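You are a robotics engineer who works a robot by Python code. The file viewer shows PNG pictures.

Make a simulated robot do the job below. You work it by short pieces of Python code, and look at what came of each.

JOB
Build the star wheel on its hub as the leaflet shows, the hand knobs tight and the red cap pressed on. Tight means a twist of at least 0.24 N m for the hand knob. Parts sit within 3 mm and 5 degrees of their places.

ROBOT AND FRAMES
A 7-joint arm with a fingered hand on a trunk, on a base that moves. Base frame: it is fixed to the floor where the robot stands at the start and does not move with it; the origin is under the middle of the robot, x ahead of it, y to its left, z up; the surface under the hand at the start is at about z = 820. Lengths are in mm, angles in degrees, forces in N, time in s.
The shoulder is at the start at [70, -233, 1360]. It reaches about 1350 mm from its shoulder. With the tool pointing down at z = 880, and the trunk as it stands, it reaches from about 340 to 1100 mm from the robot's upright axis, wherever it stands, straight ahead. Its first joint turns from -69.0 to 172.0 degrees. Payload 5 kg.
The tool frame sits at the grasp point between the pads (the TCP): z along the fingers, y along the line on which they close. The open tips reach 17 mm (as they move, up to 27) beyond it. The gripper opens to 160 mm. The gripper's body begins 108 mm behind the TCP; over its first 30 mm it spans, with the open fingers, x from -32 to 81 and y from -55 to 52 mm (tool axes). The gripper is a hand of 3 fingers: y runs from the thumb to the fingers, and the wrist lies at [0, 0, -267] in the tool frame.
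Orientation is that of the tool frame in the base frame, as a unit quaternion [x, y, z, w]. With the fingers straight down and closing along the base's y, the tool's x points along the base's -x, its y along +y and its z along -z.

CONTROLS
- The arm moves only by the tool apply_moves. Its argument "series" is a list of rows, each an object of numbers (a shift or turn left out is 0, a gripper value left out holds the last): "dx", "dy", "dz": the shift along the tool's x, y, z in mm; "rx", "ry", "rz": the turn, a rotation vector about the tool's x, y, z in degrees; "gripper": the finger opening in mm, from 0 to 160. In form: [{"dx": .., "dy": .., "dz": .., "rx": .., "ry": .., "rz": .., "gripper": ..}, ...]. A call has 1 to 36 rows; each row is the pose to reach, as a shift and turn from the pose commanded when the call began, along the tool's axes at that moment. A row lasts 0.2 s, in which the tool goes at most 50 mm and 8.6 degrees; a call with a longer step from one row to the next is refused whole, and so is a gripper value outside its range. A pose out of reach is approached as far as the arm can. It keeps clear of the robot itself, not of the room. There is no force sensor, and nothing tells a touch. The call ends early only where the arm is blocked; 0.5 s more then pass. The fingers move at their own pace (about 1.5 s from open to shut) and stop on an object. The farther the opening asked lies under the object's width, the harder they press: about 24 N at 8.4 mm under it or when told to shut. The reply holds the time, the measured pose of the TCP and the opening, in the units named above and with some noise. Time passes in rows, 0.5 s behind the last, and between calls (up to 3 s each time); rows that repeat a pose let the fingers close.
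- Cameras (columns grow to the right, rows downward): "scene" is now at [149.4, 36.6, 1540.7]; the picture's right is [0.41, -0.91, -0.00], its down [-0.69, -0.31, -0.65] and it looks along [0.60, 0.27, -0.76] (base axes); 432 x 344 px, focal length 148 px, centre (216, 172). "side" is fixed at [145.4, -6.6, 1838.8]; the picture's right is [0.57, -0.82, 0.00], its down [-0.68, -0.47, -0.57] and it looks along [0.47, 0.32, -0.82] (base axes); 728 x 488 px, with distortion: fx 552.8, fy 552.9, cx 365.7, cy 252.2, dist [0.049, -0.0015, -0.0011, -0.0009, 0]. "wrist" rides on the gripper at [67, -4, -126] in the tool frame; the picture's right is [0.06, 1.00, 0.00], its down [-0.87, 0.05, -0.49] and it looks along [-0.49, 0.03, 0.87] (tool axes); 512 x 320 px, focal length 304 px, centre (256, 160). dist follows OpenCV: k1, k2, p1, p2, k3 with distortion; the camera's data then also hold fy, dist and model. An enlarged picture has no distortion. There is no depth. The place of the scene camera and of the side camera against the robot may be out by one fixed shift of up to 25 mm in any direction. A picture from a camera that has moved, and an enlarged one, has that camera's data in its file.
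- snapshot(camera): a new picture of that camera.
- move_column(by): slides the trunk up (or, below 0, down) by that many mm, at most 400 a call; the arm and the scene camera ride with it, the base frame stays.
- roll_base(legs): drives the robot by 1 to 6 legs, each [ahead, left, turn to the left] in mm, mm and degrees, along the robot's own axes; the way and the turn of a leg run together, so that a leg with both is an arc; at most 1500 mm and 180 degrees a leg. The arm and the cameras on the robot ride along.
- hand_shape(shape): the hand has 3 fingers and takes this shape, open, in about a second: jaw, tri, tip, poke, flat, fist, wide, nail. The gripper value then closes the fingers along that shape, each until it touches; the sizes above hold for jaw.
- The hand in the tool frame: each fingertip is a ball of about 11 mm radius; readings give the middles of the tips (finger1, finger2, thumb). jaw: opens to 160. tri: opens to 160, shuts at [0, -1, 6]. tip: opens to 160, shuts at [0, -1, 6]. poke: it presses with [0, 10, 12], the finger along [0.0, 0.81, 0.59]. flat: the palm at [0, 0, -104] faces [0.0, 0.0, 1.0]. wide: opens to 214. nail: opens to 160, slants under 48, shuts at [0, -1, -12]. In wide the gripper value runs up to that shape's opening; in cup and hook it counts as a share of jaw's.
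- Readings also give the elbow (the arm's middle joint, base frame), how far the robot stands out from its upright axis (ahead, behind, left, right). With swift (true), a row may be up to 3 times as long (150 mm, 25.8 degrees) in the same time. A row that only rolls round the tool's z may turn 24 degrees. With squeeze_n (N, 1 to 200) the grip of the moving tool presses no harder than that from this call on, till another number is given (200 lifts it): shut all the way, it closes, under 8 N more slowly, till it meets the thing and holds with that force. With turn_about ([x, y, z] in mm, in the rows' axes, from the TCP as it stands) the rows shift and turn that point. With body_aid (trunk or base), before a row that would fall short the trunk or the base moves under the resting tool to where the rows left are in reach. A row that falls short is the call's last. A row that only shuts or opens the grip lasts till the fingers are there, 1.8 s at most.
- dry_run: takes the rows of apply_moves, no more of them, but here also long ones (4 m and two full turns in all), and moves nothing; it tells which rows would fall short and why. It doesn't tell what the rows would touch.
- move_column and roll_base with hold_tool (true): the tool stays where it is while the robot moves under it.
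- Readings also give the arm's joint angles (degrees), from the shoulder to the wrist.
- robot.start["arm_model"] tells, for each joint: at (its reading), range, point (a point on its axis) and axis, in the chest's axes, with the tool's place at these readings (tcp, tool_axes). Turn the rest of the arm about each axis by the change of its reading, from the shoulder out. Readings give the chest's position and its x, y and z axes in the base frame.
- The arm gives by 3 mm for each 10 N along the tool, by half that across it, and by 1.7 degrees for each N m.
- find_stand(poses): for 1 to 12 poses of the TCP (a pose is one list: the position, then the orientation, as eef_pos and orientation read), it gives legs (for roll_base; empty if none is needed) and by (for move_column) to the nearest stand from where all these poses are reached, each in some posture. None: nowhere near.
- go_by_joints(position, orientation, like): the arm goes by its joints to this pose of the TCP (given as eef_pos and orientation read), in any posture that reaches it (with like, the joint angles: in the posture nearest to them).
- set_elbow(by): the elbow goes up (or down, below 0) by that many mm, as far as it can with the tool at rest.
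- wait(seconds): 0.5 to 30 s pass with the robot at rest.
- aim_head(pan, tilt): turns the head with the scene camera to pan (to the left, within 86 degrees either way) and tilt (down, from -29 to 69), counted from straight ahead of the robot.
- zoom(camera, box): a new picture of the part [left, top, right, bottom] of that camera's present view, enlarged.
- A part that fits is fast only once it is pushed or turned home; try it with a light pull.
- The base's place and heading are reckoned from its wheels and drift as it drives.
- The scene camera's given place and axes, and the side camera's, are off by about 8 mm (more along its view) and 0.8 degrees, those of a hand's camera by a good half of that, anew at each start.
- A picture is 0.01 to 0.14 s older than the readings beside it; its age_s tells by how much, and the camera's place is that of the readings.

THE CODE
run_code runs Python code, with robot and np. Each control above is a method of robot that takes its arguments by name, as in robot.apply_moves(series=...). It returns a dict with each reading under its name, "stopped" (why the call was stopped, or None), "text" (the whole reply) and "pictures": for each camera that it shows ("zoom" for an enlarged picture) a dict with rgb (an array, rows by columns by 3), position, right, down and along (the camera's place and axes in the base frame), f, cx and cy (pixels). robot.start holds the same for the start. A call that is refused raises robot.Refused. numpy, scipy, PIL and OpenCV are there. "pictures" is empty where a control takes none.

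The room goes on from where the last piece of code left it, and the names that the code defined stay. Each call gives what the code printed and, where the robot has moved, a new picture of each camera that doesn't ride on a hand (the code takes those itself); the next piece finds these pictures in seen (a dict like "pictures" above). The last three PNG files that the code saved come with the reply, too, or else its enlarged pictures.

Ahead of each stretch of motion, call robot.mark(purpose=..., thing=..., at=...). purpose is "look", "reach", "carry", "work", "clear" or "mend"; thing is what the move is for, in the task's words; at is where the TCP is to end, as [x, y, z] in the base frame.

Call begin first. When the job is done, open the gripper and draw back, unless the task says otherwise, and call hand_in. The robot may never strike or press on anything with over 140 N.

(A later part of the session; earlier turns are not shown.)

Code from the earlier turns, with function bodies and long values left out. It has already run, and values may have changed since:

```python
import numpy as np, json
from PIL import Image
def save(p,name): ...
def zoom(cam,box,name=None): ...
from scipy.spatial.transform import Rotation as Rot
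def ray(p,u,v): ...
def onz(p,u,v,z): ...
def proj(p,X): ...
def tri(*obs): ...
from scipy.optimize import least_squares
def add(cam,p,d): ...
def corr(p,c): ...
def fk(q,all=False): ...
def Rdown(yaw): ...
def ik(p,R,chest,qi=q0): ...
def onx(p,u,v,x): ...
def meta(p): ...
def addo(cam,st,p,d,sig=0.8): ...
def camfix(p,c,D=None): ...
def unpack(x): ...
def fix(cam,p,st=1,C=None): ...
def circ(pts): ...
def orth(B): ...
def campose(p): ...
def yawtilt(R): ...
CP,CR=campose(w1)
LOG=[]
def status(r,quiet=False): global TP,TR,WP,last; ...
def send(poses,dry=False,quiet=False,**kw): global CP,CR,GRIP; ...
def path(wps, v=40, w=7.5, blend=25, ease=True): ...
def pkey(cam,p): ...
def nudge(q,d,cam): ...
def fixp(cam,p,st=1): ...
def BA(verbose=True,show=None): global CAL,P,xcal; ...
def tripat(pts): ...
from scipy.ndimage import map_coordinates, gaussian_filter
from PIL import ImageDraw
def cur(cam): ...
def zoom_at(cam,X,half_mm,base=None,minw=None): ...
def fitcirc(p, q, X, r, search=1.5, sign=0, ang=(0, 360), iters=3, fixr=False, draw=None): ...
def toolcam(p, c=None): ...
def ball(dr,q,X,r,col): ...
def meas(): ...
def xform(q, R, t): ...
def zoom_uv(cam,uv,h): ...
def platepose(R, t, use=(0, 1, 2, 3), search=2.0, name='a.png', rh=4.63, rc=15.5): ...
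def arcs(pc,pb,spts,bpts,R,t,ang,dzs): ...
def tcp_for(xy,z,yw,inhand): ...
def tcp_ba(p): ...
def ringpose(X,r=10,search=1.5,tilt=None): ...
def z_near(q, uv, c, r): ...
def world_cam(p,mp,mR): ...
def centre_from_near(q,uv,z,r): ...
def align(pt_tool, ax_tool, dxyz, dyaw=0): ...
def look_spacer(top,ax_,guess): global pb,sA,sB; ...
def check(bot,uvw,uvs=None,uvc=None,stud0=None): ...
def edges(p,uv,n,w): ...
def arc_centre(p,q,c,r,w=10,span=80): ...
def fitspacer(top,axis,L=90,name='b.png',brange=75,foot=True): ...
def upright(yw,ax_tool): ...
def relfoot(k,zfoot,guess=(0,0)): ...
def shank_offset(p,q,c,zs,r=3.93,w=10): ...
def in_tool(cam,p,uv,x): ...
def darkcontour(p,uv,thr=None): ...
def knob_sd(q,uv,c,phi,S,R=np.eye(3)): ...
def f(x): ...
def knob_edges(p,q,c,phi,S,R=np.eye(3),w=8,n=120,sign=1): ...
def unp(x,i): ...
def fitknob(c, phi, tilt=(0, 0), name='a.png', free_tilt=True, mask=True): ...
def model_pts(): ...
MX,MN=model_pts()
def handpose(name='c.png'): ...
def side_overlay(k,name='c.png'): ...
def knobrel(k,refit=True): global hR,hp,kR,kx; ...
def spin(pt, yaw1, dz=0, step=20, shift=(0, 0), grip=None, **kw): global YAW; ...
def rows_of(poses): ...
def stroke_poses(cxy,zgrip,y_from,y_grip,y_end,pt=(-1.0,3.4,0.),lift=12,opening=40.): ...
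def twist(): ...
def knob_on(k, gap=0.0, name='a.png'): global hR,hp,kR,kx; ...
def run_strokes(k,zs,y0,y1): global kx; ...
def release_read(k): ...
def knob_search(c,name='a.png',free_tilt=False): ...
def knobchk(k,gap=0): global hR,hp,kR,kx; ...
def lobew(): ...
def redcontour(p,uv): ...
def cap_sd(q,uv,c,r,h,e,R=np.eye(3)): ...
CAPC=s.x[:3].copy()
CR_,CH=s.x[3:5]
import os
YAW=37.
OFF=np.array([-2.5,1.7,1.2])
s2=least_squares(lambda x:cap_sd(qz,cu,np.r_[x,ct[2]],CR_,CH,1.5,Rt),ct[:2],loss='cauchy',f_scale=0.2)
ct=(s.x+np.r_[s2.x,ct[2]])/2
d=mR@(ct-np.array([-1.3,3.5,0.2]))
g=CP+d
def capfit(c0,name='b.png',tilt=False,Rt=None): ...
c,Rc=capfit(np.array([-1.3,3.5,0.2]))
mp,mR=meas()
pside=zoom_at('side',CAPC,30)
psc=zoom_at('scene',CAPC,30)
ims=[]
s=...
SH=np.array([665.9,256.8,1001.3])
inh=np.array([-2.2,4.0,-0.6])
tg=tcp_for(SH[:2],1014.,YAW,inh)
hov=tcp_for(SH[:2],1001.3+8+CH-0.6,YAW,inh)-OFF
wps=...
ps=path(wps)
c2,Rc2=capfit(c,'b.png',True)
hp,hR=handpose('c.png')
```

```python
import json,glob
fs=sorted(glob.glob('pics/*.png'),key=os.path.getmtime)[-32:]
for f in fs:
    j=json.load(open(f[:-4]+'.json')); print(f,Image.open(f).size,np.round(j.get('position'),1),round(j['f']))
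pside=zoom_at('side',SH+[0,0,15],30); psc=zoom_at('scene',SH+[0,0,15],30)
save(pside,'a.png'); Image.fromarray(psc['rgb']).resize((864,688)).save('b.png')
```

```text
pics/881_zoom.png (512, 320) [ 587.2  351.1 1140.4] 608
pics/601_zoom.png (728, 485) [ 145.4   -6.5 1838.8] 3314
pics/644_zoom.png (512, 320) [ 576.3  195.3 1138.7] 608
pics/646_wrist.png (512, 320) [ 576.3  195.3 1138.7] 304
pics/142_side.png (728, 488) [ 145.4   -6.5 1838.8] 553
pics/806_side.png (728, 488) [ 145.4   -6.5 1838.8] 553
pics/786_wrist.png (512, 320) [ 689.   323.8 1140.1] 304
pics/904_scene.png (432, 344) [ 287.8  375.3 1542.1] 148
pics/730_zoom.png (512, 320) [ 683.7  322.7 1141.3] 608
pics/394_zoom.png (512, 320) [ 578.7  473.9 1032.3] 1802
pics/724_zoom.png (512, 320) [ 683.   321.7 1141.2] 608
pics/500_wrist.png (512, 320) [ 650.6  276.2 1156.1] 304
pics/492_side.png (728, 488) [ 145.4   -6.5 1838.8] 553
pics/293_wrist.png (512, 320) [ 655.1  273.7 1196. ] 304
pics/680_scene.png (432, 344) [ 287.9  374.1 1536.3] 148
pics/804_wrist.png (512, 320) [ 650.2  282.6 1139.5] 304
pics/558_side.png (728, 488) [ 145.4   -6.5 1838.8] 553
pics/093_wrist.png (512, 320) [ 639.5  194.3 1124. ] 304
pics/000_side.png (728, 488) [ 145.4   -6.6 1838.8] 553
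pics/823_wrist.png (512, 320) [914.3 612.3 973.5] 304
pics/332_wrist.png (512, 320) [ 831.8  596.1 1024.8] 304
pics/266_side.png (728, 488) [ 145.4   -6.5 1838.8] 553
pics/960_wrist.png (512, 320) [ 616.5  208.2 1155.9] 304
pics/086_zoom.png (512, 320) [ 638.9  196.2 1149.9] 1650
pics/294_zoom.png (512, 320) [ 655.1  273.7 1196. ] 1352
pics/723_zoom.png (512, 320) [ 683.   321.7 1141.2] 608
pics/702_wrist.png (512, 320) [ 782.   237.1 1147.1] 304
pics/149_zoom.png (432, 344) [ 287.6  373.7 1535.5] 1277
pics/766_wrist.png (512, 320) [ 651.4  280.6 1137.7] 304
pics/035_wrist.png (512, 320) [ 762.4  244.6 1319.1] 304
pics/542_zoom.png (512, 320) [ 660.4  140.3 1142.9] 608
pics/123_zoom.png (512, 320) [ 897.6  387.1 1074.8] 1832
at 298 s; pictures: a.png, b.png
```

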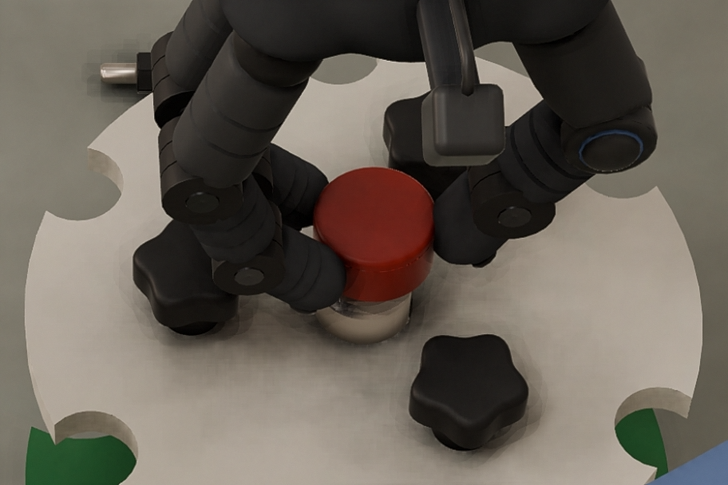

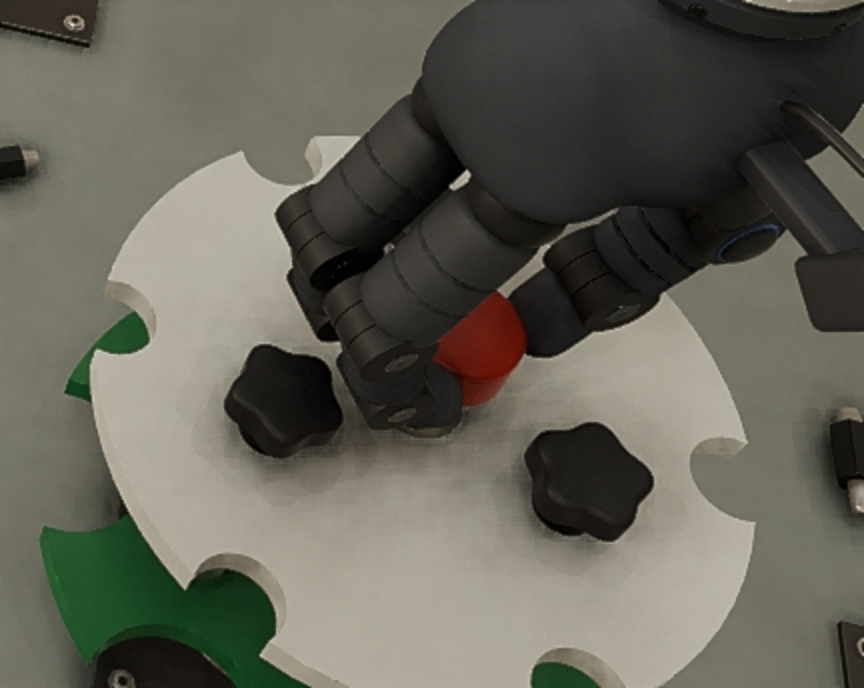

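```python
fs=sorted(glob.glob('pics/*.png'),key=lambda f:int(os.path.basename(f).split('_')[0]))[-36:]
for f in fs:
    j=json.load(open(f[:-4]+'.json')); print(f,Image.open(f).size,np.round(j.get('position'),1),round(j['f']))
print(j)
```

```text
pics/935_zoom.png (512, 320) [ 567.6  317.5 1138.6] 869
pics/936_side.png (728, 488) [ 145.4   -6.5 1838.8] 553
pics/937_zoom.png (728, 485) [ 145.4   -6.5 1838.8] 3277
pics/938_side.png (728, 488) [ 145.4   -6.5 1838.8] 553
pics/938_scene.png (432, 344) [ 288.3  375.2 1543.2] 148
pics/939_side.png (728, 488) [ 145.4   -6.5 1838.8] 553
pics/940_side.png (728, 488) [ 145.4   -6.5 1838.8] 553
pics/941_zoom.png (728, 485) [ 145.4   -6.5 1838.8] 3320
pics/942_wrist.png (512, 320) [ 567.6  317.5 1138.6] 304
pics/943_zoom.png (728, 485) [ 145.4   -6.5 1838.8] 2250
pics/945_scene.png (432, 344) [ 288.3  375.2 1543.2] 148
pics/945_side.png (728, 488) [ 145.4   -6.5 1838.8] 553
pics/947_wrist.png (512, 320) [906.8 258.  997.2] 304
pics/948_zoom.png (512, 320) [906.8 258.  997.2] 1217
pics/949_side.png (728, 488) [ 145.4   -6.5 1838.8] 553
pics/949_scene.png (432, 344) [ 290.3  375.7 1541.6] 148
pics/951_wrist.png (512, 320) [904.7 257.5 964.6] 304
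pics/952_zoom.png (512, 320) [904.7 257.5 964.6] 885
pics/953_zoom.png (512, 320) [904.7 257.5 964.6] 885
pics/954_side.png (728, 488) [ 145.4   -6.5 1838.8] 553
pics/954_scene.png (432, 344) [ 290.2  375.7 1541.6] 148
pics/955_side.png (728, 488) [ 145.4   -6.5 1838.8] 553
pics/956_zoom.png (728, 485) [ 145.4   -6.5 1838.8] 3320
pics/957_scene.png (432, 344) [ 290.2  375.7 1541.6] 148
pics/958_zoom.png (432, 344) [ 290.2  375.7 1541.6] 891
pics/960_wrist.png (512, 320) [ 616.5  208.2 1155.9] 304
pics/961_zoom.png (512, 320) [ 616.5  208.2 1155.9] 885
pics/962_zoom.png (512, 320) [ 616.5  208.2 1155.9] 608
pics/963_zoom.png (512, 320) [ 616.5  208.2 1155.9] 608
pics/964_zoom.png (512, 320) [ 616.5  208.2 1155.9] 608
pics/965_scene.png (432, 344) [ 288.3  374.5 1540.6] 148
pics/965_side.png (728, 488) [ 145.4   -6.5 1838.8] 553
pics/966_side.png (728, 488) [ 145.4   -6.5 1838.8] 553
pics/967_zoom.png (728, 485) [ 145.4   -6.5 1838.8] 3301
pics/968_scene.png (432, 344) [ 288.3  374.5 1540.6] 148
pics/969_zoom.png (432, 344) [ 288.3  374.5 1540.6] 891
{'position': [288.3, 374.5, 1540.6], 'right': [0.4062, -0.9138, -0.0046], 'down': [-0.6921, -0.3044, -0.6545], 'along': [0.5966, 0.269, -0.7561], 'f': 891.1, 'cx': -162.0, 'cy': -29.0, 'age_s': 0.039}
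at 298 s; pictures: none, as the robot has not moved
```

```python
from scipy.ndimage import map_coordinates
from scipy.spatial import ConvexHull
def loadp(n):
    j=json.load(open(f'pics/{n}.json')); p={k:(np.array(v) if isinstance(v,list) else v) for k,v in j.items()}; p['rgb']=np.array(Image.open(f'pics/{n}.png').convert('RGB')); return p
def capsil(q,c,R,r,h,e,n=120):
    t=np.linspace(0,2*np.pi,240,endpoint=False); a=np.linspace(0,np.pi/2,7)
    prof=[(r-e+e*np.sin(b),-e+e*np.cos(b)) for b in a]+[(r,-h)]
    X=np.vstack([np.c_[rr*np.cos(t),rr*np.sin(t),zz+0*t] for rr,zz in prof])@R.T+c
    uv=proj(q,X); H=uv[ConvexHull(uv).vertices]; H=np.vstack([H,H[:1]]); S=np.r_[0,np.cumsum(np.linalg.norm(np.diff(H,axis=0),axis=1))]
    ss=np.linspace(0,S[-1],n,endpoint=False); f=lambda s:np.c_[np.interp(s%S[-1],S,H[:,0]),np.interp(s%S[-1],S,H[:,1])]
    U=f(ss); T=f(ss+1)-f(ss-1); N=np.c_[T[:,1],-T[:,0]]; N/=np.linalg.norm(N,axis=1)[:,None]
    if ((U-U.mean(0))*N).sum()<0: N=-N
    return U,N
def rededge(p,U,N,w=5):
    a=p['rgb'].astype(float); t=np.linspace(-w,w,4*w+1); out=[]
    for u,n in zip(U,N):
        pts=u+t[:,None]*n-0.5
        if pts.min()<0 or pts[:,0].max()>a.shape[1]-1 or pts[:,1].max()>a.shape[0]-1: continue
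        v=np.stack([map_coordinates(a[...,k],[pts[:,1],pts[:,0]],order=1) for k in range(3)],1)
        ch=v[:,0]-(v[:,1]+v[:,2])/2; i,o=ch[:4].mean(),ch[-4:].mean()
        if i-o<14: continue
        g=-np.gradient(gaussian_filter(ch,1.2)); k=g.argmax()
        if k<3 or k>len(t)-4: continue
        gg=np.clip(g[k-3:k+4]-0.3*g[k],0,None); out.append(u+n*(t[k-3:k+4]@gg/gg.sum()))
    return np.array(out)
Rx=lambda x:Rot.from_rotvec(np.radians([x[0],x[1],0])).as_matrix()
# flat views
l=[l for l in LOG if abs(l[6]['clock']-292.4)<0.05][0]; mpf=(l[2]+l[4])/2; mRf=Rot.from_matrix(np.array([l[3],l[5]])).mean().as_matrix()
pw1,pw2,ps1=loadp('947_wrist'),loadp('948_zoom'),loadp('941_zoom')
V=[(pw1,world_cam(pw1,mpf,mRf),0,3),(pw2,world_cam(pw2,mpf,mRf),0,6),(ps1,fixp('side',ps1,1),1,5)]
x=np.r_[955.6,303.4,839.,956,303.1,CR_,CH,1.5]
cc=lambda x,k: x[:3] if k==0 else np.r_[x[3:5],839.]
for it in range(3):
    E=[rededge(p,*capsil(q,cc(x,k),np.eye(3),*x[5:]),w) for p,q,k,w in V]
    s=least_squares(lambda x:np.concatenate([cap_sd(q,e,cc(x,k),*x[5:]) for (p,q,k,w),e in zip(V,E)]),x,loss='cauchy',f_scale=0.1); x=s.x
    print(x,np.median(np.abs(s.fun)),[len(e) for e in E])
SHP=x[5:].copy()
def capfit2(views,x0,name=None):
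    # views: (picture, camera, window, own offset allowed)
    x=np.r_[x0,0,0]
    for it,fsx in enumerate((0.4,0.2,0.1,0.1)):
        c_=lambda x,k: x[:3]+(x[5]*views[1][1]['right']+x[6]*views[1][1]['down'] if k else 0)
        E=[rededge(p,*capsil(q,c_(x,k),Rx(x[3:5]),*SHP),w) for p,q,w,k in views]
        s=least_squares(lambda x:np.concatenate([cap_sd(q,e,c_(x,k),*SHP,Rx(x[3:5])) for (p,q,w,k),e in zip(views,E)]+[x[5:]*0.01]),x,loss='cauchy',f_scale=fsx); x=s.x
    ims=[];i=0
    for (p,q,w,k),e in zip(views,E):
        U,_=capsil(q,c_(x,k),Rx(x[3:5]),*SHP,n=200); m=U.mean(0); hh=np.ptp(U,axis=0).max()*0.7; sc=600/(2*hh)
        im=Image.fromarray(p['rgb']).transform((600,600),Image.EXTENT,(m[0]-hh,m[1]-hh,m[0]+hh,m[1]+hh),Image.BICUBIC); dr=ImageDraw.Draw(im)
        for u,v in (U-m+hh)*sc: dr.point((u,v),fill=(0,255,255))
        for (u,v),rr in zip((e-m+hh)*sc,s.fun[i:i+len(e)]): dr.ellipse((u-1,v-1,u+1,v+1),fill=(0,255,0) if abs(rr)<0.2 else (255,255,0))
        t=np.linspace(0,2*np.pi,90)
        for u,v in (proj(q,c_(x,k)+(Rx(x[3:5])@np.array([SHP[0]*np.cos(t),SHP[0]*np.sin(t),-SHP[2]+0*t])).T)-m+hh)*sc: dr.point((u,v),fill=(255,255,255))
        i+=len(e); ims.append(np.array(im))
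    if name: Image.fromarray(np.hstack(ims)).save(name)
    ax=Rx(x[3:5])[:,2]; print('top',x[:3],'lean',np.degrees(ax[:2]),'bottom',x[:3]-ax*SHP[1],'off',x[5:],'res',np.median(np.abs(s.fun)).round(3))
    return x[:5]
pz=loadp('961_zoom')
vw=(pz,world_cam(pz,hp,hR),6,0); vs=(pside,fixp('side',pside,1),5,1)
x0=np.r_[hp+hR@c2,-3,0.]
xa=capfit2([vw],x0); xb=capfit2([vw,vs],x0,'a.png')
```

```text
[955.63 303.5  839.23 955.61 302.74  18.36  19.12   1.61] 0.048326230679901425 [118, 88, 120]
[955.61 303.48 839.26 955.58 302.76  18.35  19.11   1.57] 0.02839889006502716 [117, 88, 120]
[955.6  303.47 839.18 955.5  302.72  18.34  19.02   1.4 ] 0.04130815001078289 [117, 88, 120]
top [ 667.42  255.81 1032.01] lean [0.39 1.87] bottom [ 667.29  255.19 1012.99] off [0. 0.] res 0.023
top [ 666.97  255.55 1032.14] lean [-1.51  1.03] bottom [ 667.47  255.21 1013.13] off [0.12 0.14] res 0.058
at 298 s; pictures: a.png
```

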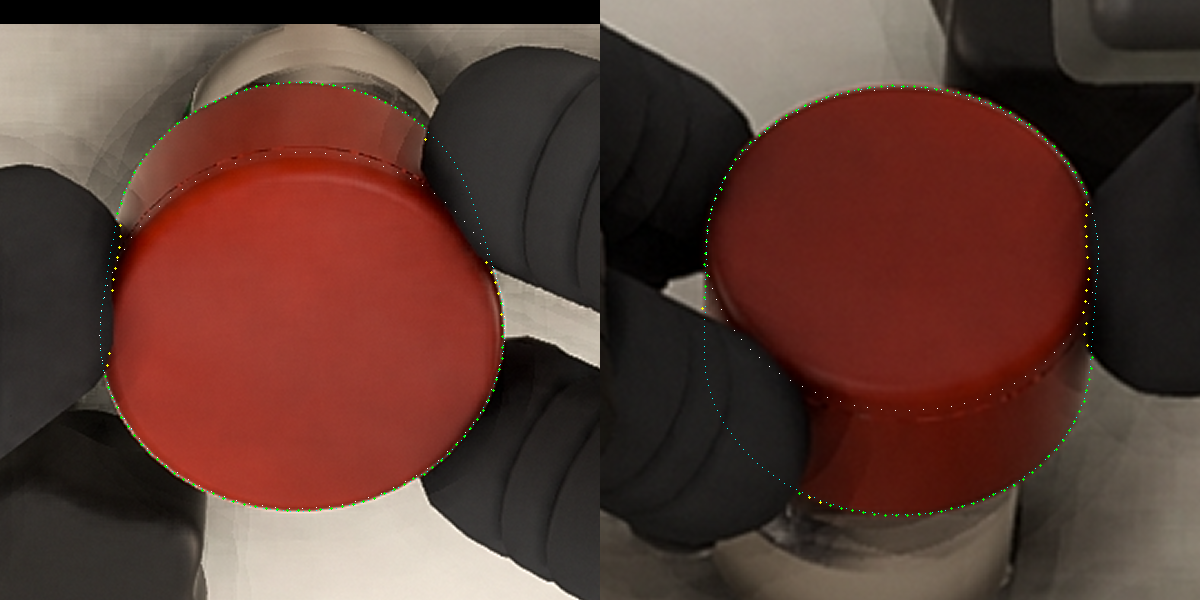

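```python
ax=np.r_[np.radians([-0.9,1.6]),1]; ax/=np.linalg.norm(ax)
bot=np.array([667.4,255.2,1012.6])
BT=hR.T@(bot-hp); AT=hR.T@(-ax)
print(BT,AT)
p1,R1=align(BT,AT,np.r_[SH[:2]-bot[:2],-7.5])
p2=p1+[0,0,-9.7]
ps=path([(p1,R1,None,4),(p2,R1,None,3.3)],ease=False); print(len(ps),p1,p2)
r=send(ps)
hp,hR=handpose(None); print(hp,yawtilt(hR),'bottom if rigid',hp+hR@BT)
def capnow(x0,name='a.png',side=True):
    q=world_cam(WP,hp,hR); uv=proj(q,x0[:3])[0]
    pz=zoom('wrist',[int(uv[0]-88),int(uv[1]-62),int(uv[0]+88),int(uv[1]+48)]); pside=zoom_at('side',x0[:3],30); save(pside,'b.png')
    vw=(pz,world_cam(pz,hp,hR),6,0); vs=(pside,fixp('side',pside,1),5,1)
    xa=capfit2([vw],x0); xb=capfit2([vw,vs],x0,name); return xa,xb
xa,xb=capnow(np.r_[hp+hR@BT+[0,0,19],0,0])
```

```text
[-1.55  3.32 17.68] [ 0.   -0.03  1.  ]
5 [ 667.83  251.69 1019.16] [ 667.83  251.69 1009.46]
t 299.7 stopped None | cmd [ 667.83  251.69 1009.46] 37.0 | cam-tcp [ 667.89  252.34 1011.32] 36.76 [2.05 0.92] | eef [666.1, 253.7, 1011.3] 36.73 | w 30.4
   err [0.06 0.65 1.85] [ 0.45  0.02 -0.25] q [114.4, 29.5, -117.9, 134.2, -62.6, 5.5, 63.9] tips [[15.6, 22.8, 5.1], [-14.7, 24.1, 5.0], [-0.4, -23.7, 3.3]]
hand fix [-0.07 -0.36  0.28 -0.01  0.08 -0.15] res 0.22 inliers 140 144
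[ 666.93  252.66 1011.59] (np.float64(36.598123724654215), array([2.02, 0.99])) bottom if rigid [665.89 256.87 994.06]
top [ 666.2   256.23 1013.65] lean [ 0.47 -1.16] bottom [666.04 256.61 994.63] off [0. 0.] res 0.014
top [ 665.82  256.04 1013.78] lean [-1.12 -1.68] bottom [666.19 256.6  994.77] off [0.15 0.35] res 0.03
at 300 s; pictures: scene, side, b.png, a.png
```

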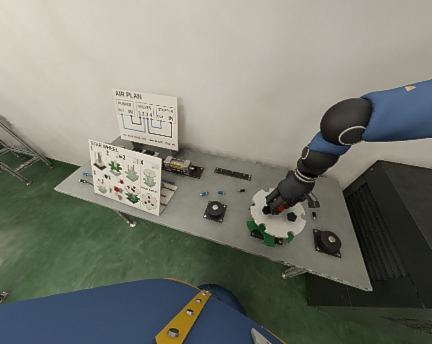

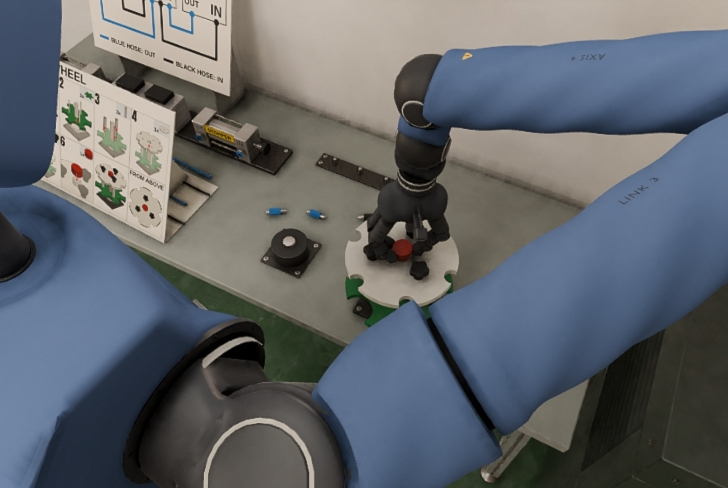

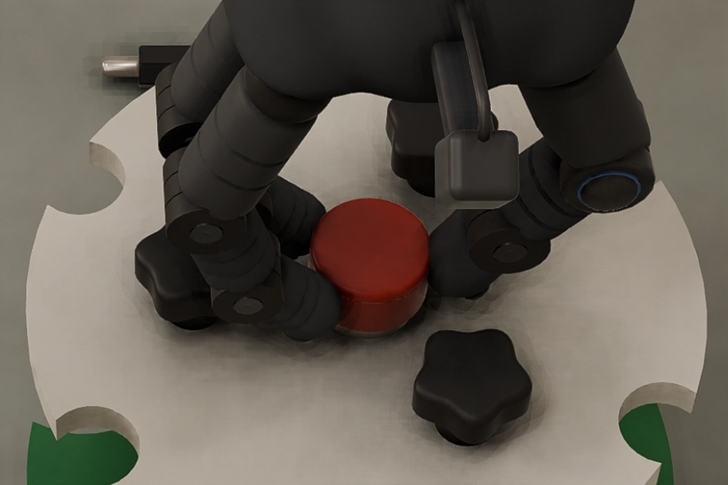

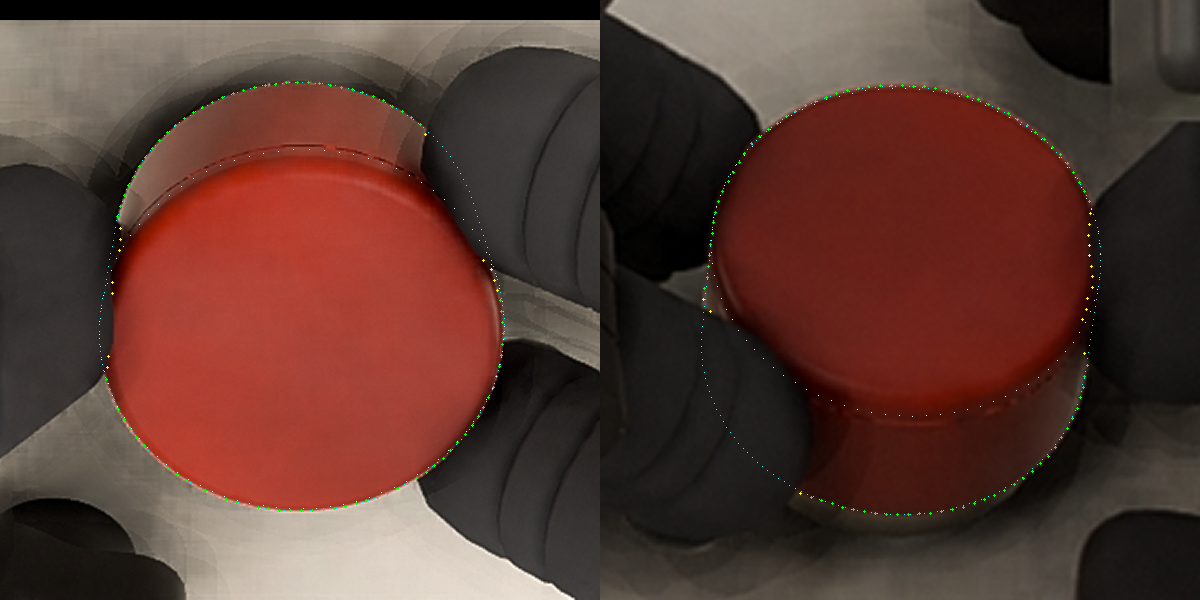

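```python
PC=np.array([0.,4.2])
mp,mR=meas(); OFF2=np.array([-0.9,1.0,2.1]); print(hp-CP)
tp=tcp_for(SH[:2],1013.7+17+4,YAW,PC)
robot.mark(purpose='reach',thing='red cap',at=[float(v) for v in tp])
up=tp-OFF2
ps=[(CP.copy(),CR.copy(),39.)]
GRIP=39.
ps+=path([(CP+[0,0,9],CR,39,9),(up,YAW,39,10)],ease=False)
ps=[(p,R,39.) for p,R,g in ps]+[(up,Rdown(YAW),0.)]
r=send(ps)
hp,hR=handpose(None); print(hp,yawtilt(hR),hp-CP)
save(WP,'c.png')
pside=zoom_at('side',SH+[0,0,5],30); save(pside,'a.png'); psc=zoom_at('scene',SH+[0,0,5],30); Image.fromarray(psc['rgb']).resize((864,688)).save('b.png')
```

```text
[-0.9   0.97  2.12]
t 303.8 stopped None | cmd [ 669.33  252.45 1032.6 ] 37.0 | cam-tcp [ 668.94  253.19 1034.62] 37.03 [-0.18  0.17] | eef [666.4, 253.8, 1034.1] 37.09 | w 0.1
   err [-0.39  0.74  2.02] [-0.18  0.17  0.03] q [117.2, 27.8, -117.3, 134.5, -64.0, 7.7, 65.4] tips [[15.0, 4.9, 4.3], [-14.9, 4.5, 5.1], [0.1, -6.2, 3.2]]
hand fix [ 0.76  0.62 -0.01  0.02 -0.08 -0.07] res 0.2 inliers 133 137
[ 668.43  254.12 1034.35] (np.float64(36.98906700962049), array([-0.1 ,  0.11])) [-0.89  1.67  1.75]
at 304 s; pictures: scene, side, c.png, a.png, b.png
```

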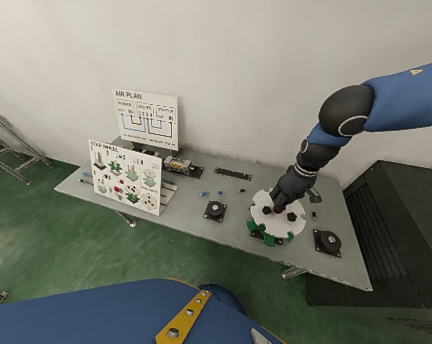

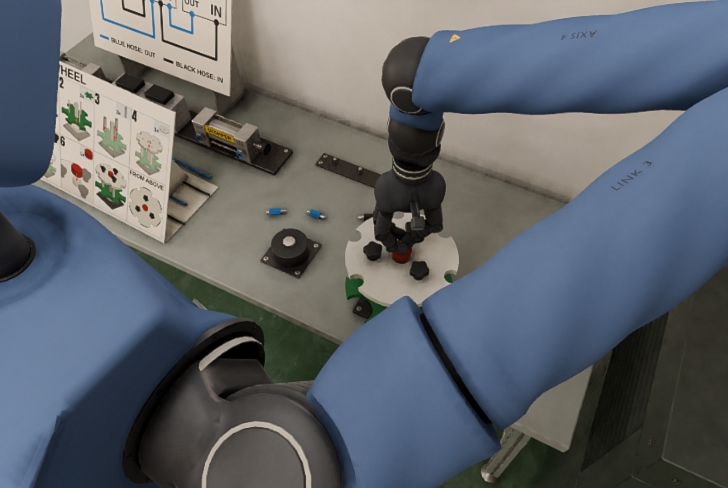

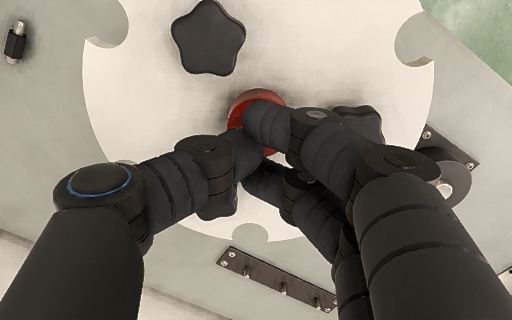

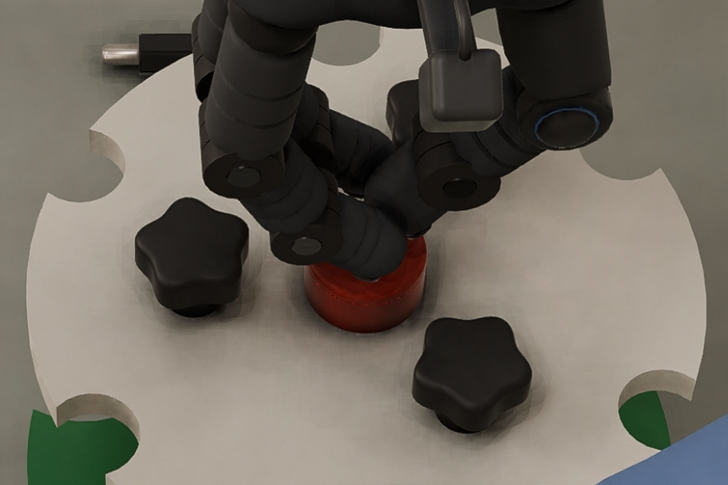

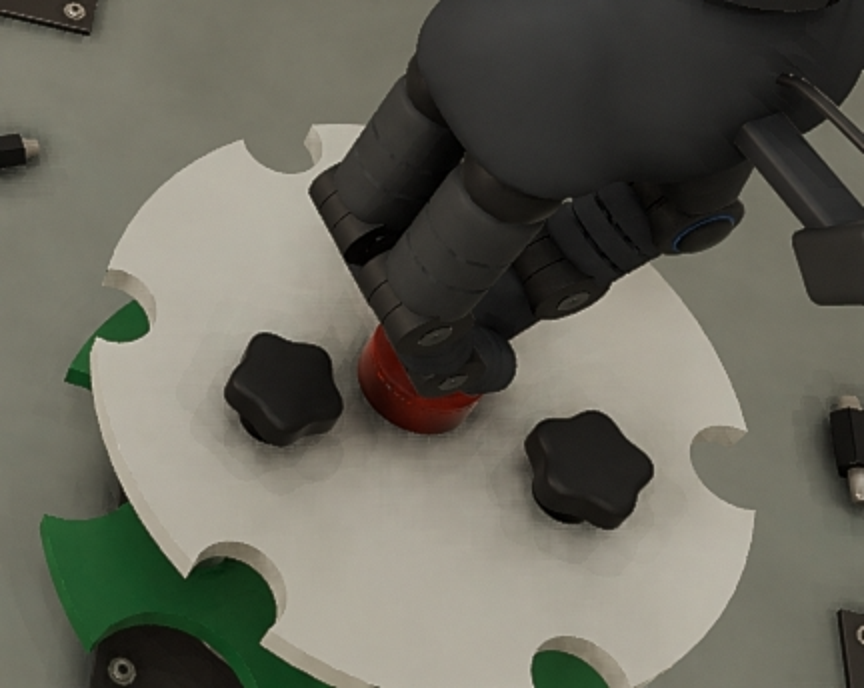

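```python
def capz(z0=1007.,name='a.png'):
    pside=zoom_at('side',SH+[0,0,0],30); qs=fixp('side',pside,1)
    q=world_cam(WP,hp,hR); uv=proj(q,np.r_[SH[:2],z0])[0]
    pz=zoom('wrist',[int(uv[0]-64),int(uv[1]-50),int(uv[0]+64),int(uv[1]+30)]); qw=world_cam(pz,hp,hR)
    ims=[]
    for nm,p,q in (('side',pside,qs),('wrist',pz,qw)):
        z=z0
        for w in (9,6,5):
            U,N=capsil(q,np.r_[SH[:2],z],np.eye(3),*SHP); m=(N[:,1]>0.3) if nm=='side' else (N[:,1]<-0.3)
            e=rededge(p,U[m],N[m],w)
            s=least_squares(lambda x:cap_sd(q,e,np.r_[SH[:2],x[0]],*SHP),[z],loss='cauchy',f_scale=0.2); z=s.x[0]
        print(nm,'top z',round(z,2),'rim z',round(z-SHP[1],2),len(e),np.median(np.abs(s.fun)).round(2))
        U,_=capsil(q,np.r_[SH[:2],z],np.eye(3),*SHP,n=200); m=U.mean(0); hh=np.ptp(U,axis=0).max()*0.7; sc=600/(2*hh)
        im=Image.fromarray(p['rgb']).transform((600,600),Image.EXTENT,(m[0]-hh,m[1]-hh,m[0]+hh,m[1]+hh),Image.BICUBIC); dr=ImageDraw.Draw(im)
        for u,v in (U-m+hh)*sc: dr.point((u,v),fill=(0,255,255))
        ims.append(np.array(im))
    Image.fromarray(np.hstack(ims)).save(name); return pside
pre=capz(); print(hR.T@(SH-hp))
```

```text
side top z 1005.1 rim z 986.07 35 0.18
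wrist top z 1006.63 rim z 987.6 37 0.19
[ 0.33  3.67 33.05]
at 304 s; pictures: a.png
```

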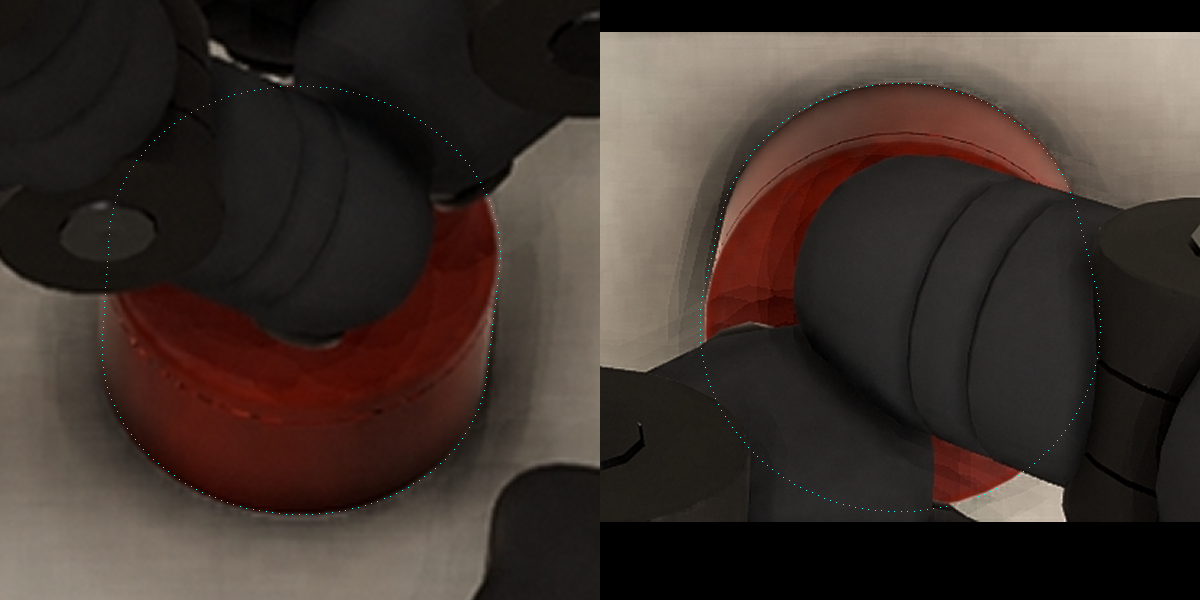

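```python
pa=CP+hR@np.array([0.3,1.0,0]); H0=hp.copy(); C0=CP.copy(); E0=meas()[0]-CP
p1=pa+[0,0,-11]; p2=pa+[0,0,-27]
robot.mark(purpose='work',thing='red cap',at=[float(pa[0]),float(pa[1]),1021.])
ps=path([(p1,CR,None,5.5),(p2,CR,None,3.2)],ease=False); ps+=[ps[-1]]
r=send(ps)
hp,hR=handpose(None); print(hp,yawtilt(hR),hp-CP,'force ~',((hp-CP)[2]-(H0-C0)[2])/0.3)
post=capz(1005.); save(post,'b.png')
```

```text
t 305.8 stopped None | cmd [ 668.49  253.06 1005.6 ] 37.0 | cam-tcp [ 665.75  253.85 1022.59] 36.9 [-0.37 -0.3 ] | eef [666.2, 254.0, 1022.0] 36.98 | w 0.1
   err [-2.73  0.78 16.99] [-0.37 -0.3  -0.1 ] q [115.7, 27.3, -117.6, 134.2, -64.2, 5.9, 65.5] tips [[15.0, 4.0, 3.4], [-14.9, 4.3, 4.1], [-0.8, -6.1, 2.5]]
hand fix [ 0.59  0.88 -0.53  0.04 -0.02  0.01] res 0.19 inliers 128 134
[ 666.57  254.81 1021.76] (np.float64(36.944867350046025), array([-0.33, -0.35])) [-1.92  1.74 16.16] force ~ 48.04389333545487
side top z 1005.18 rim z 986.16 43 0.16
wrist top z 1006.37 rim z 987.35 32 0.14
at 306 s; pictures: scene, side, a.png, b.png
```

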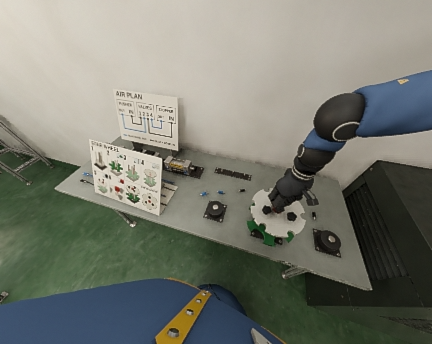

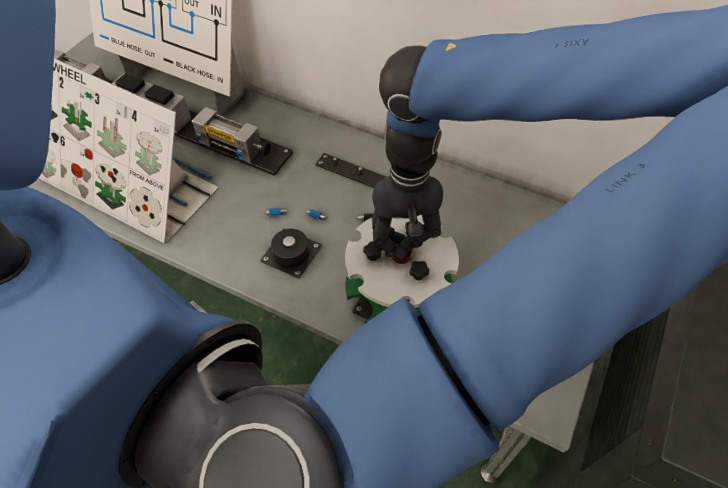

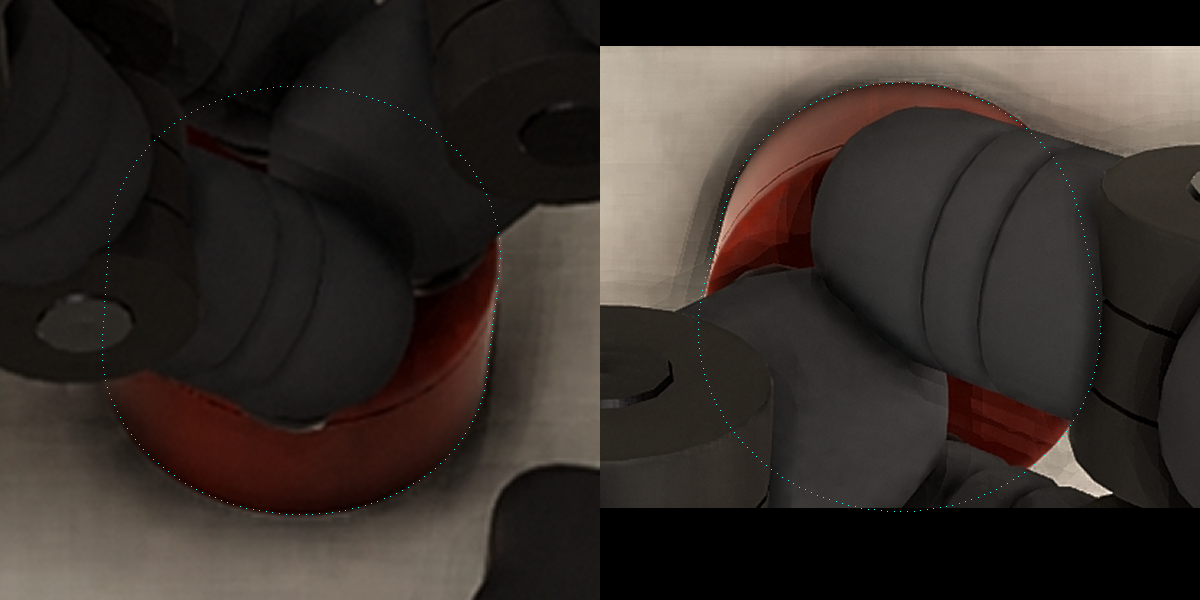

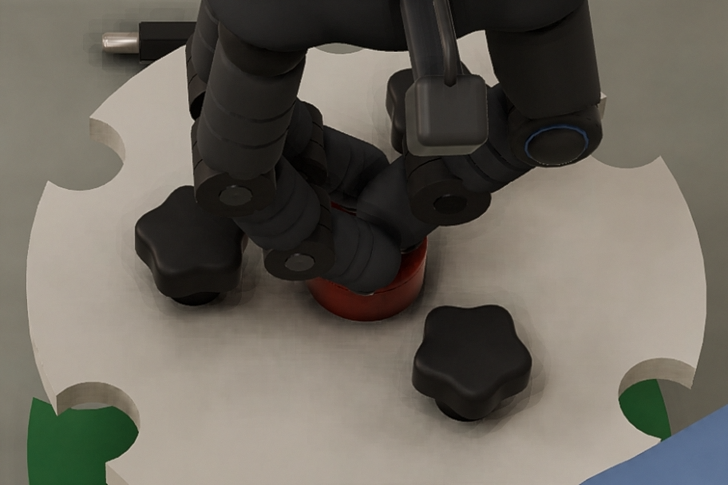

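```python
qs=fixp('side',post,1)
for nm,p in (('pre',pre),('post',post)):
    U,N=capsil(qs,np.r_[SH[:2],1005.15],np.eye(3),*SHP,n=400); m=N[:,1]>0.75; e=rededge(p,U[m],N[m],5)
    print(nm,np.median(cap_sd(qs,e,np.r_[SH[:2],1005.15],*SHP)).round(3),p['cx'],p['cy'])
u,v=proj(qs,np.r_[SH[:2],995.])[0]
crop=lambda p:np.array(Image.fromarray(p['rgb']).transform((600,600),Image.EXTENT,(u-75,v-75,u+75,v+75),Image.BICUBIC))
Image.fromarray(np.clip(np.hstack([crop(pre),crop(post)])*1.6,0,255).astype('uint8')).save('a.png')
# side camera against the plate, shaft: residual of the plate's outline model
uv=proj(qs,MX); im=Image.fromarray(post['rgb']).resize((1456,970),Image.BICUBIC); dr=ImageDraw.Draw(im)
for a,b in uv*2: dr.ellipse((a-1,b-1,a+1,b+1),fill=(255,0,0))
im.save('b.png')
psc=zoom_at('scene',SH,30); Image.fromarray(psc['rgb']).resize((864,688)).save('c.png')
```

```text
pre 0.04 149.7 252.7
post -0.007 149.7 252.7
at 306 s; pictures: a.png, b.png, c.png
```

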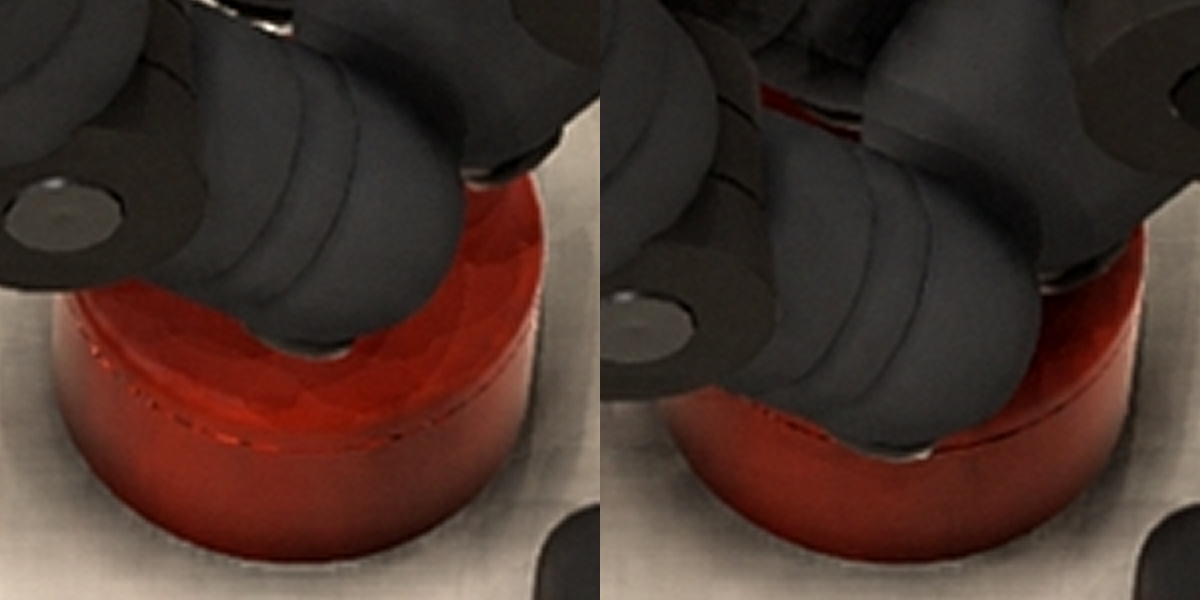

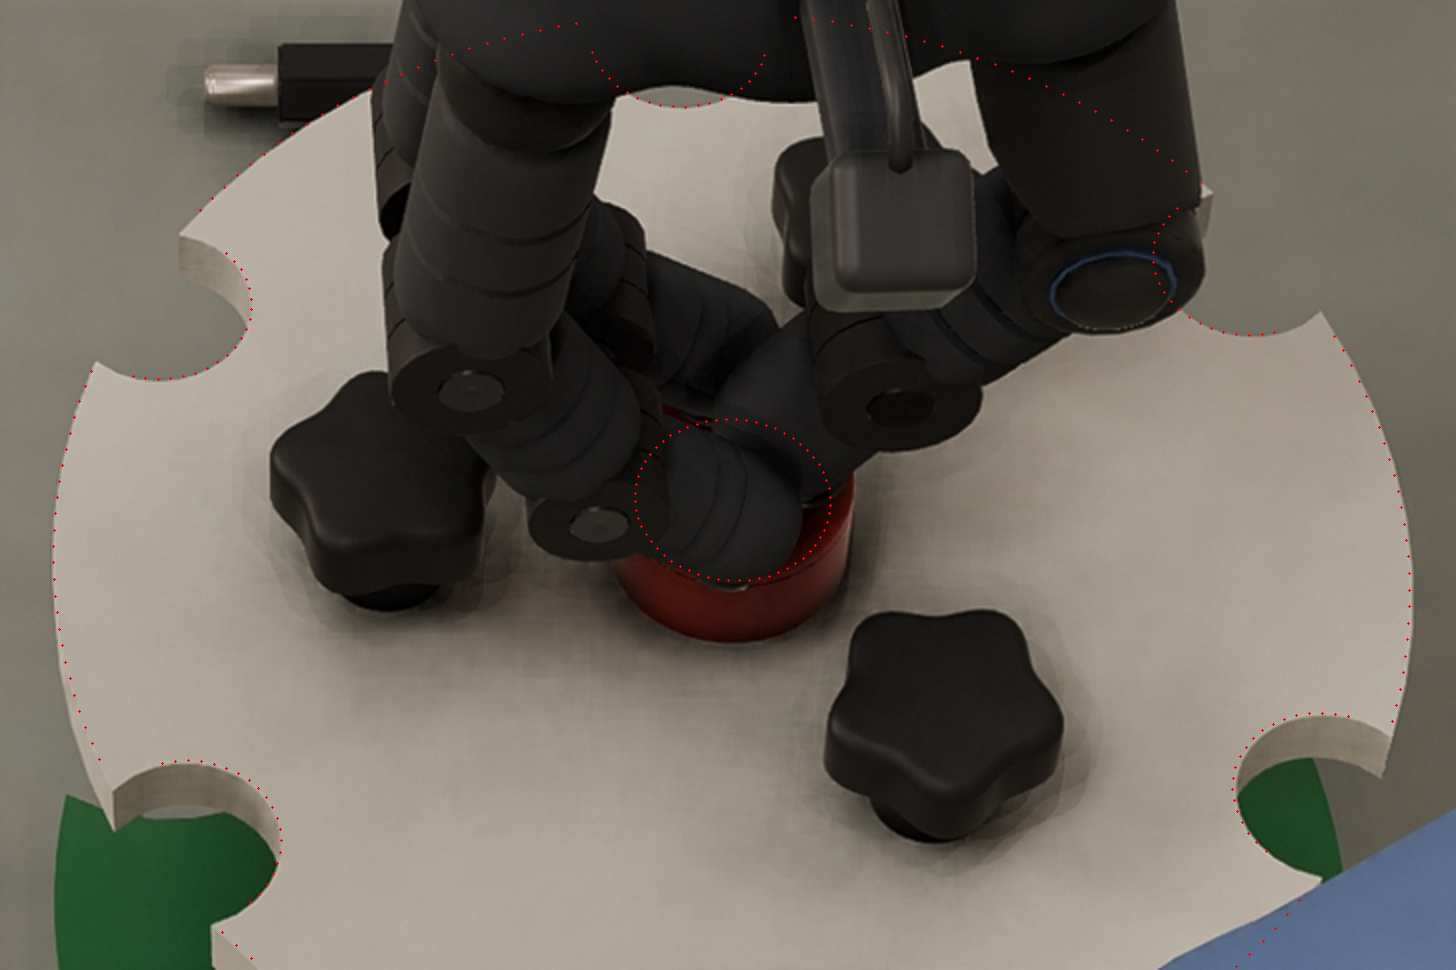

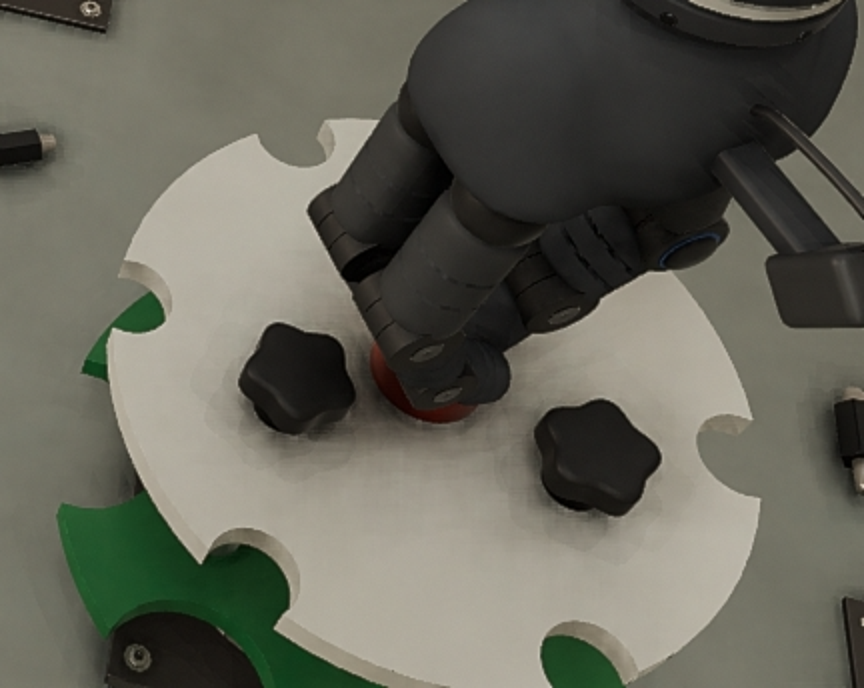

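```python
p=loadp('960_wrist'); q=toolcam(p)
def onx(q,u,v,x):
    o,d=ray(q,u,v); return o+d*(x-o[0])/d[0]
for nm,uv,xs in (('f1 dip',(360,117),(25,27)),('f1 pip',(443,167),(26,28)),('f2 dip',(358,180),(-5,-3)),('th ip',(168,143),(11,13))):
    print(nm,[onx(q,*uv,x) for x in xs])
Image.fromarray(p['rgb']).resize((1536,960),Image.BICUBIC).save('a.png')
```

```text
f1 dip [array([25.  , 44.6 , -7.83]), array([ 27.  ,  42.54, -13.21])]
f1 pip [array([ 26.  ,  57.42, -48.95]), array([ 28.  ,  54.72, -52.57])]
f2 dip [array([-5.  , 50.05, -9.77]), array([ -3.  ,  48.67, -12.93])]
th ip [array([ 11.  , -34.96, -14.14]), array([ 13.  , -33.82, -18.02])]
at 306 s; pictures: a.png
```

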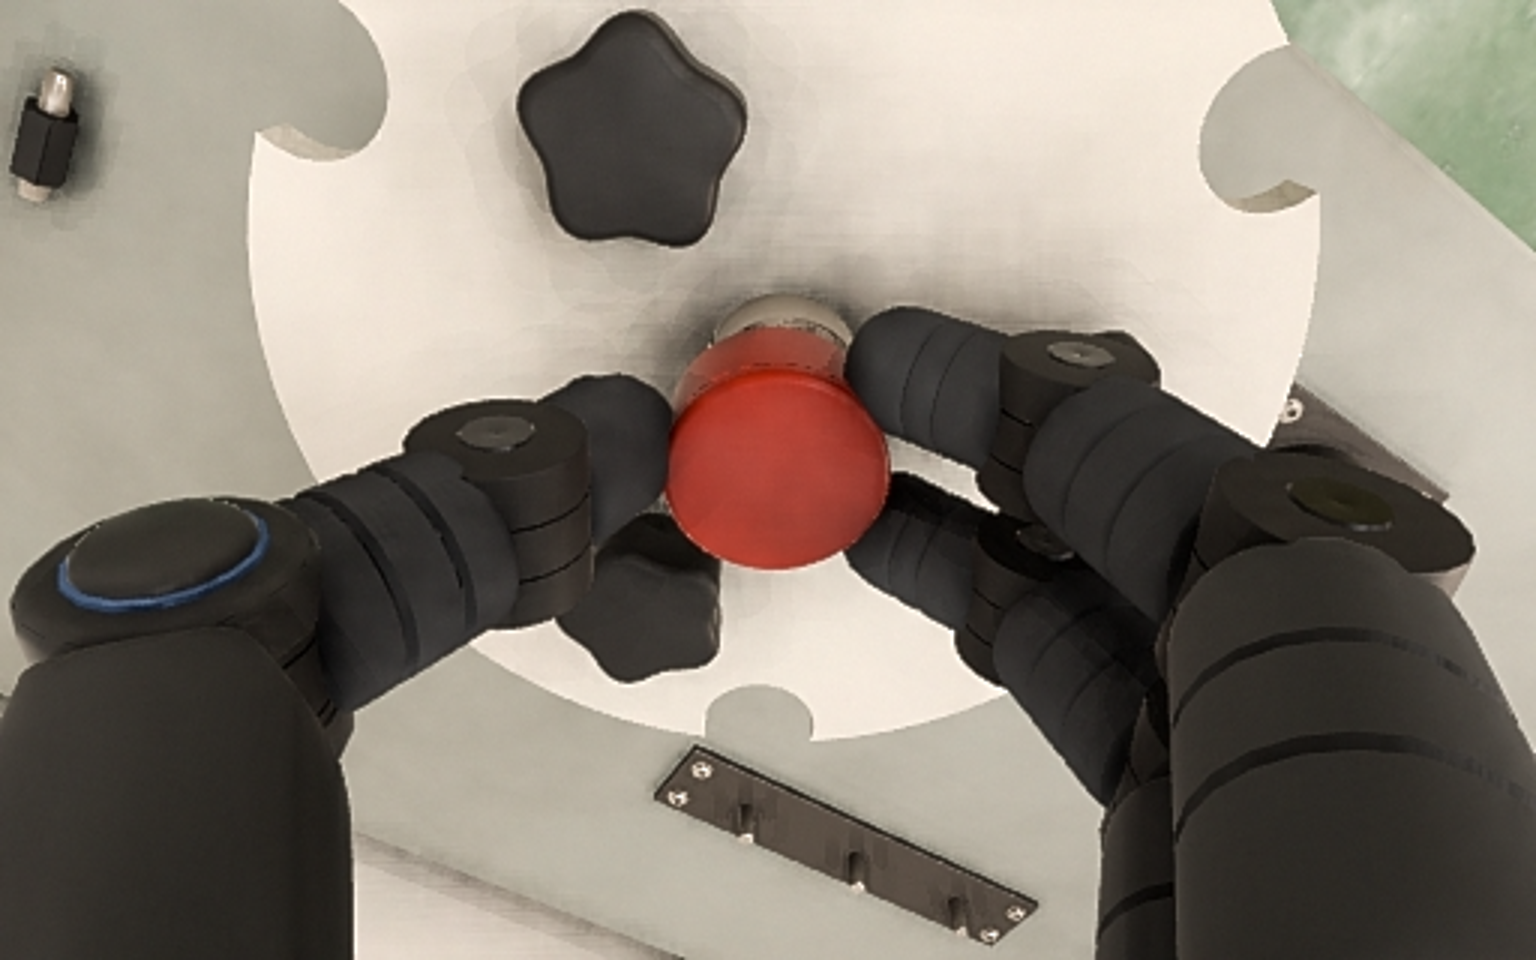

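```python
Rt4=Rot.from_rotvec(np.radians(4)*np.array([np.cos(np.radians(37)),np.sin(np.radians(37)),0])).as_matrix()@Rdown(37)
OFF3=np.array([-0.9,1.3,1.9])
tq=np.r_[SH[:2]-(Rt4@np.array([-0.7,3.5,5.]))[:2],1011.7]; g=tq-OFF3; print(tq,g)
robot.mark(purpose='work',thing='red cap (light pull to try it)',at=[float(v) for v in tq])
Rm=Rot.from_rotvec(np.radians(2)*np.array([np.cos(np.radians(37)),np.sin(np.radians(37)),0])).as_matrix()@Rdown(37)
top=np.r_[g[:2],1024.5]
ps=[(CP+[0,0,6],CR,None),(CP+[0,0,13],CR,None),(np.r_[CP[:2],1023.5],CR,None),((top+np.r_[CP[:2],1024.5])/2,Rm,20.),(top,Rt4,40.),(top+[0,0,-3],Rt4,41.),(g+[0,0,5],Rt4,41.),(g,Rt4,41.),(g,Rt4,41.)]
ps+=[(g,Rt4,0.)]
r=send(ps,squeeze_n=4)
hp,hR=handpose(None); print(hp,yawtilt(hR),hp-CP)
pre2=capz(1005.5); save(pre2,'b.png'); save(WP,'c.png')
```

```text
[ 667.65  253.31 1011.7 ] [ 668.55  252.01 1009.8 ]
t 308.5 stopped None | cmd [ 668.55  252.01 1009.8 ] 37.0 | cam-tcp [ 665.97  255.17 1012.44] 37.07 [3.49 2.28] | eef [664.9, 255.4, 1012.3] 36.99 | w 28.5
   err [-2.58  3.16  2.64] [ 0.3  -0.13  0.05] q [114.0, 30.6, -117.6, 133.7, -61.8, 6.5, 62.3] tips [[15.3, 23.4, 6.9], [-15.2, 25.1, 6.2], [-0.9, -26.8, 4.4]]
hand fix [ 1.06 -0.46 -0.51 -0.07 -0.05 -0.1 ] res 0.22 inliers 140 143
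[ 666.49  254.83 1011.86] (np.float64(36.92320151091566), array([3.46, 2.28])) [-2.06  2.82  2.06]
side top z 1005.32 rim z 986.29 34 0.02
wrist top z 1005.94 rim z 986.91 40 0.07
at 309 s; pictures: scene, side, a.png, b.png, c.png
```

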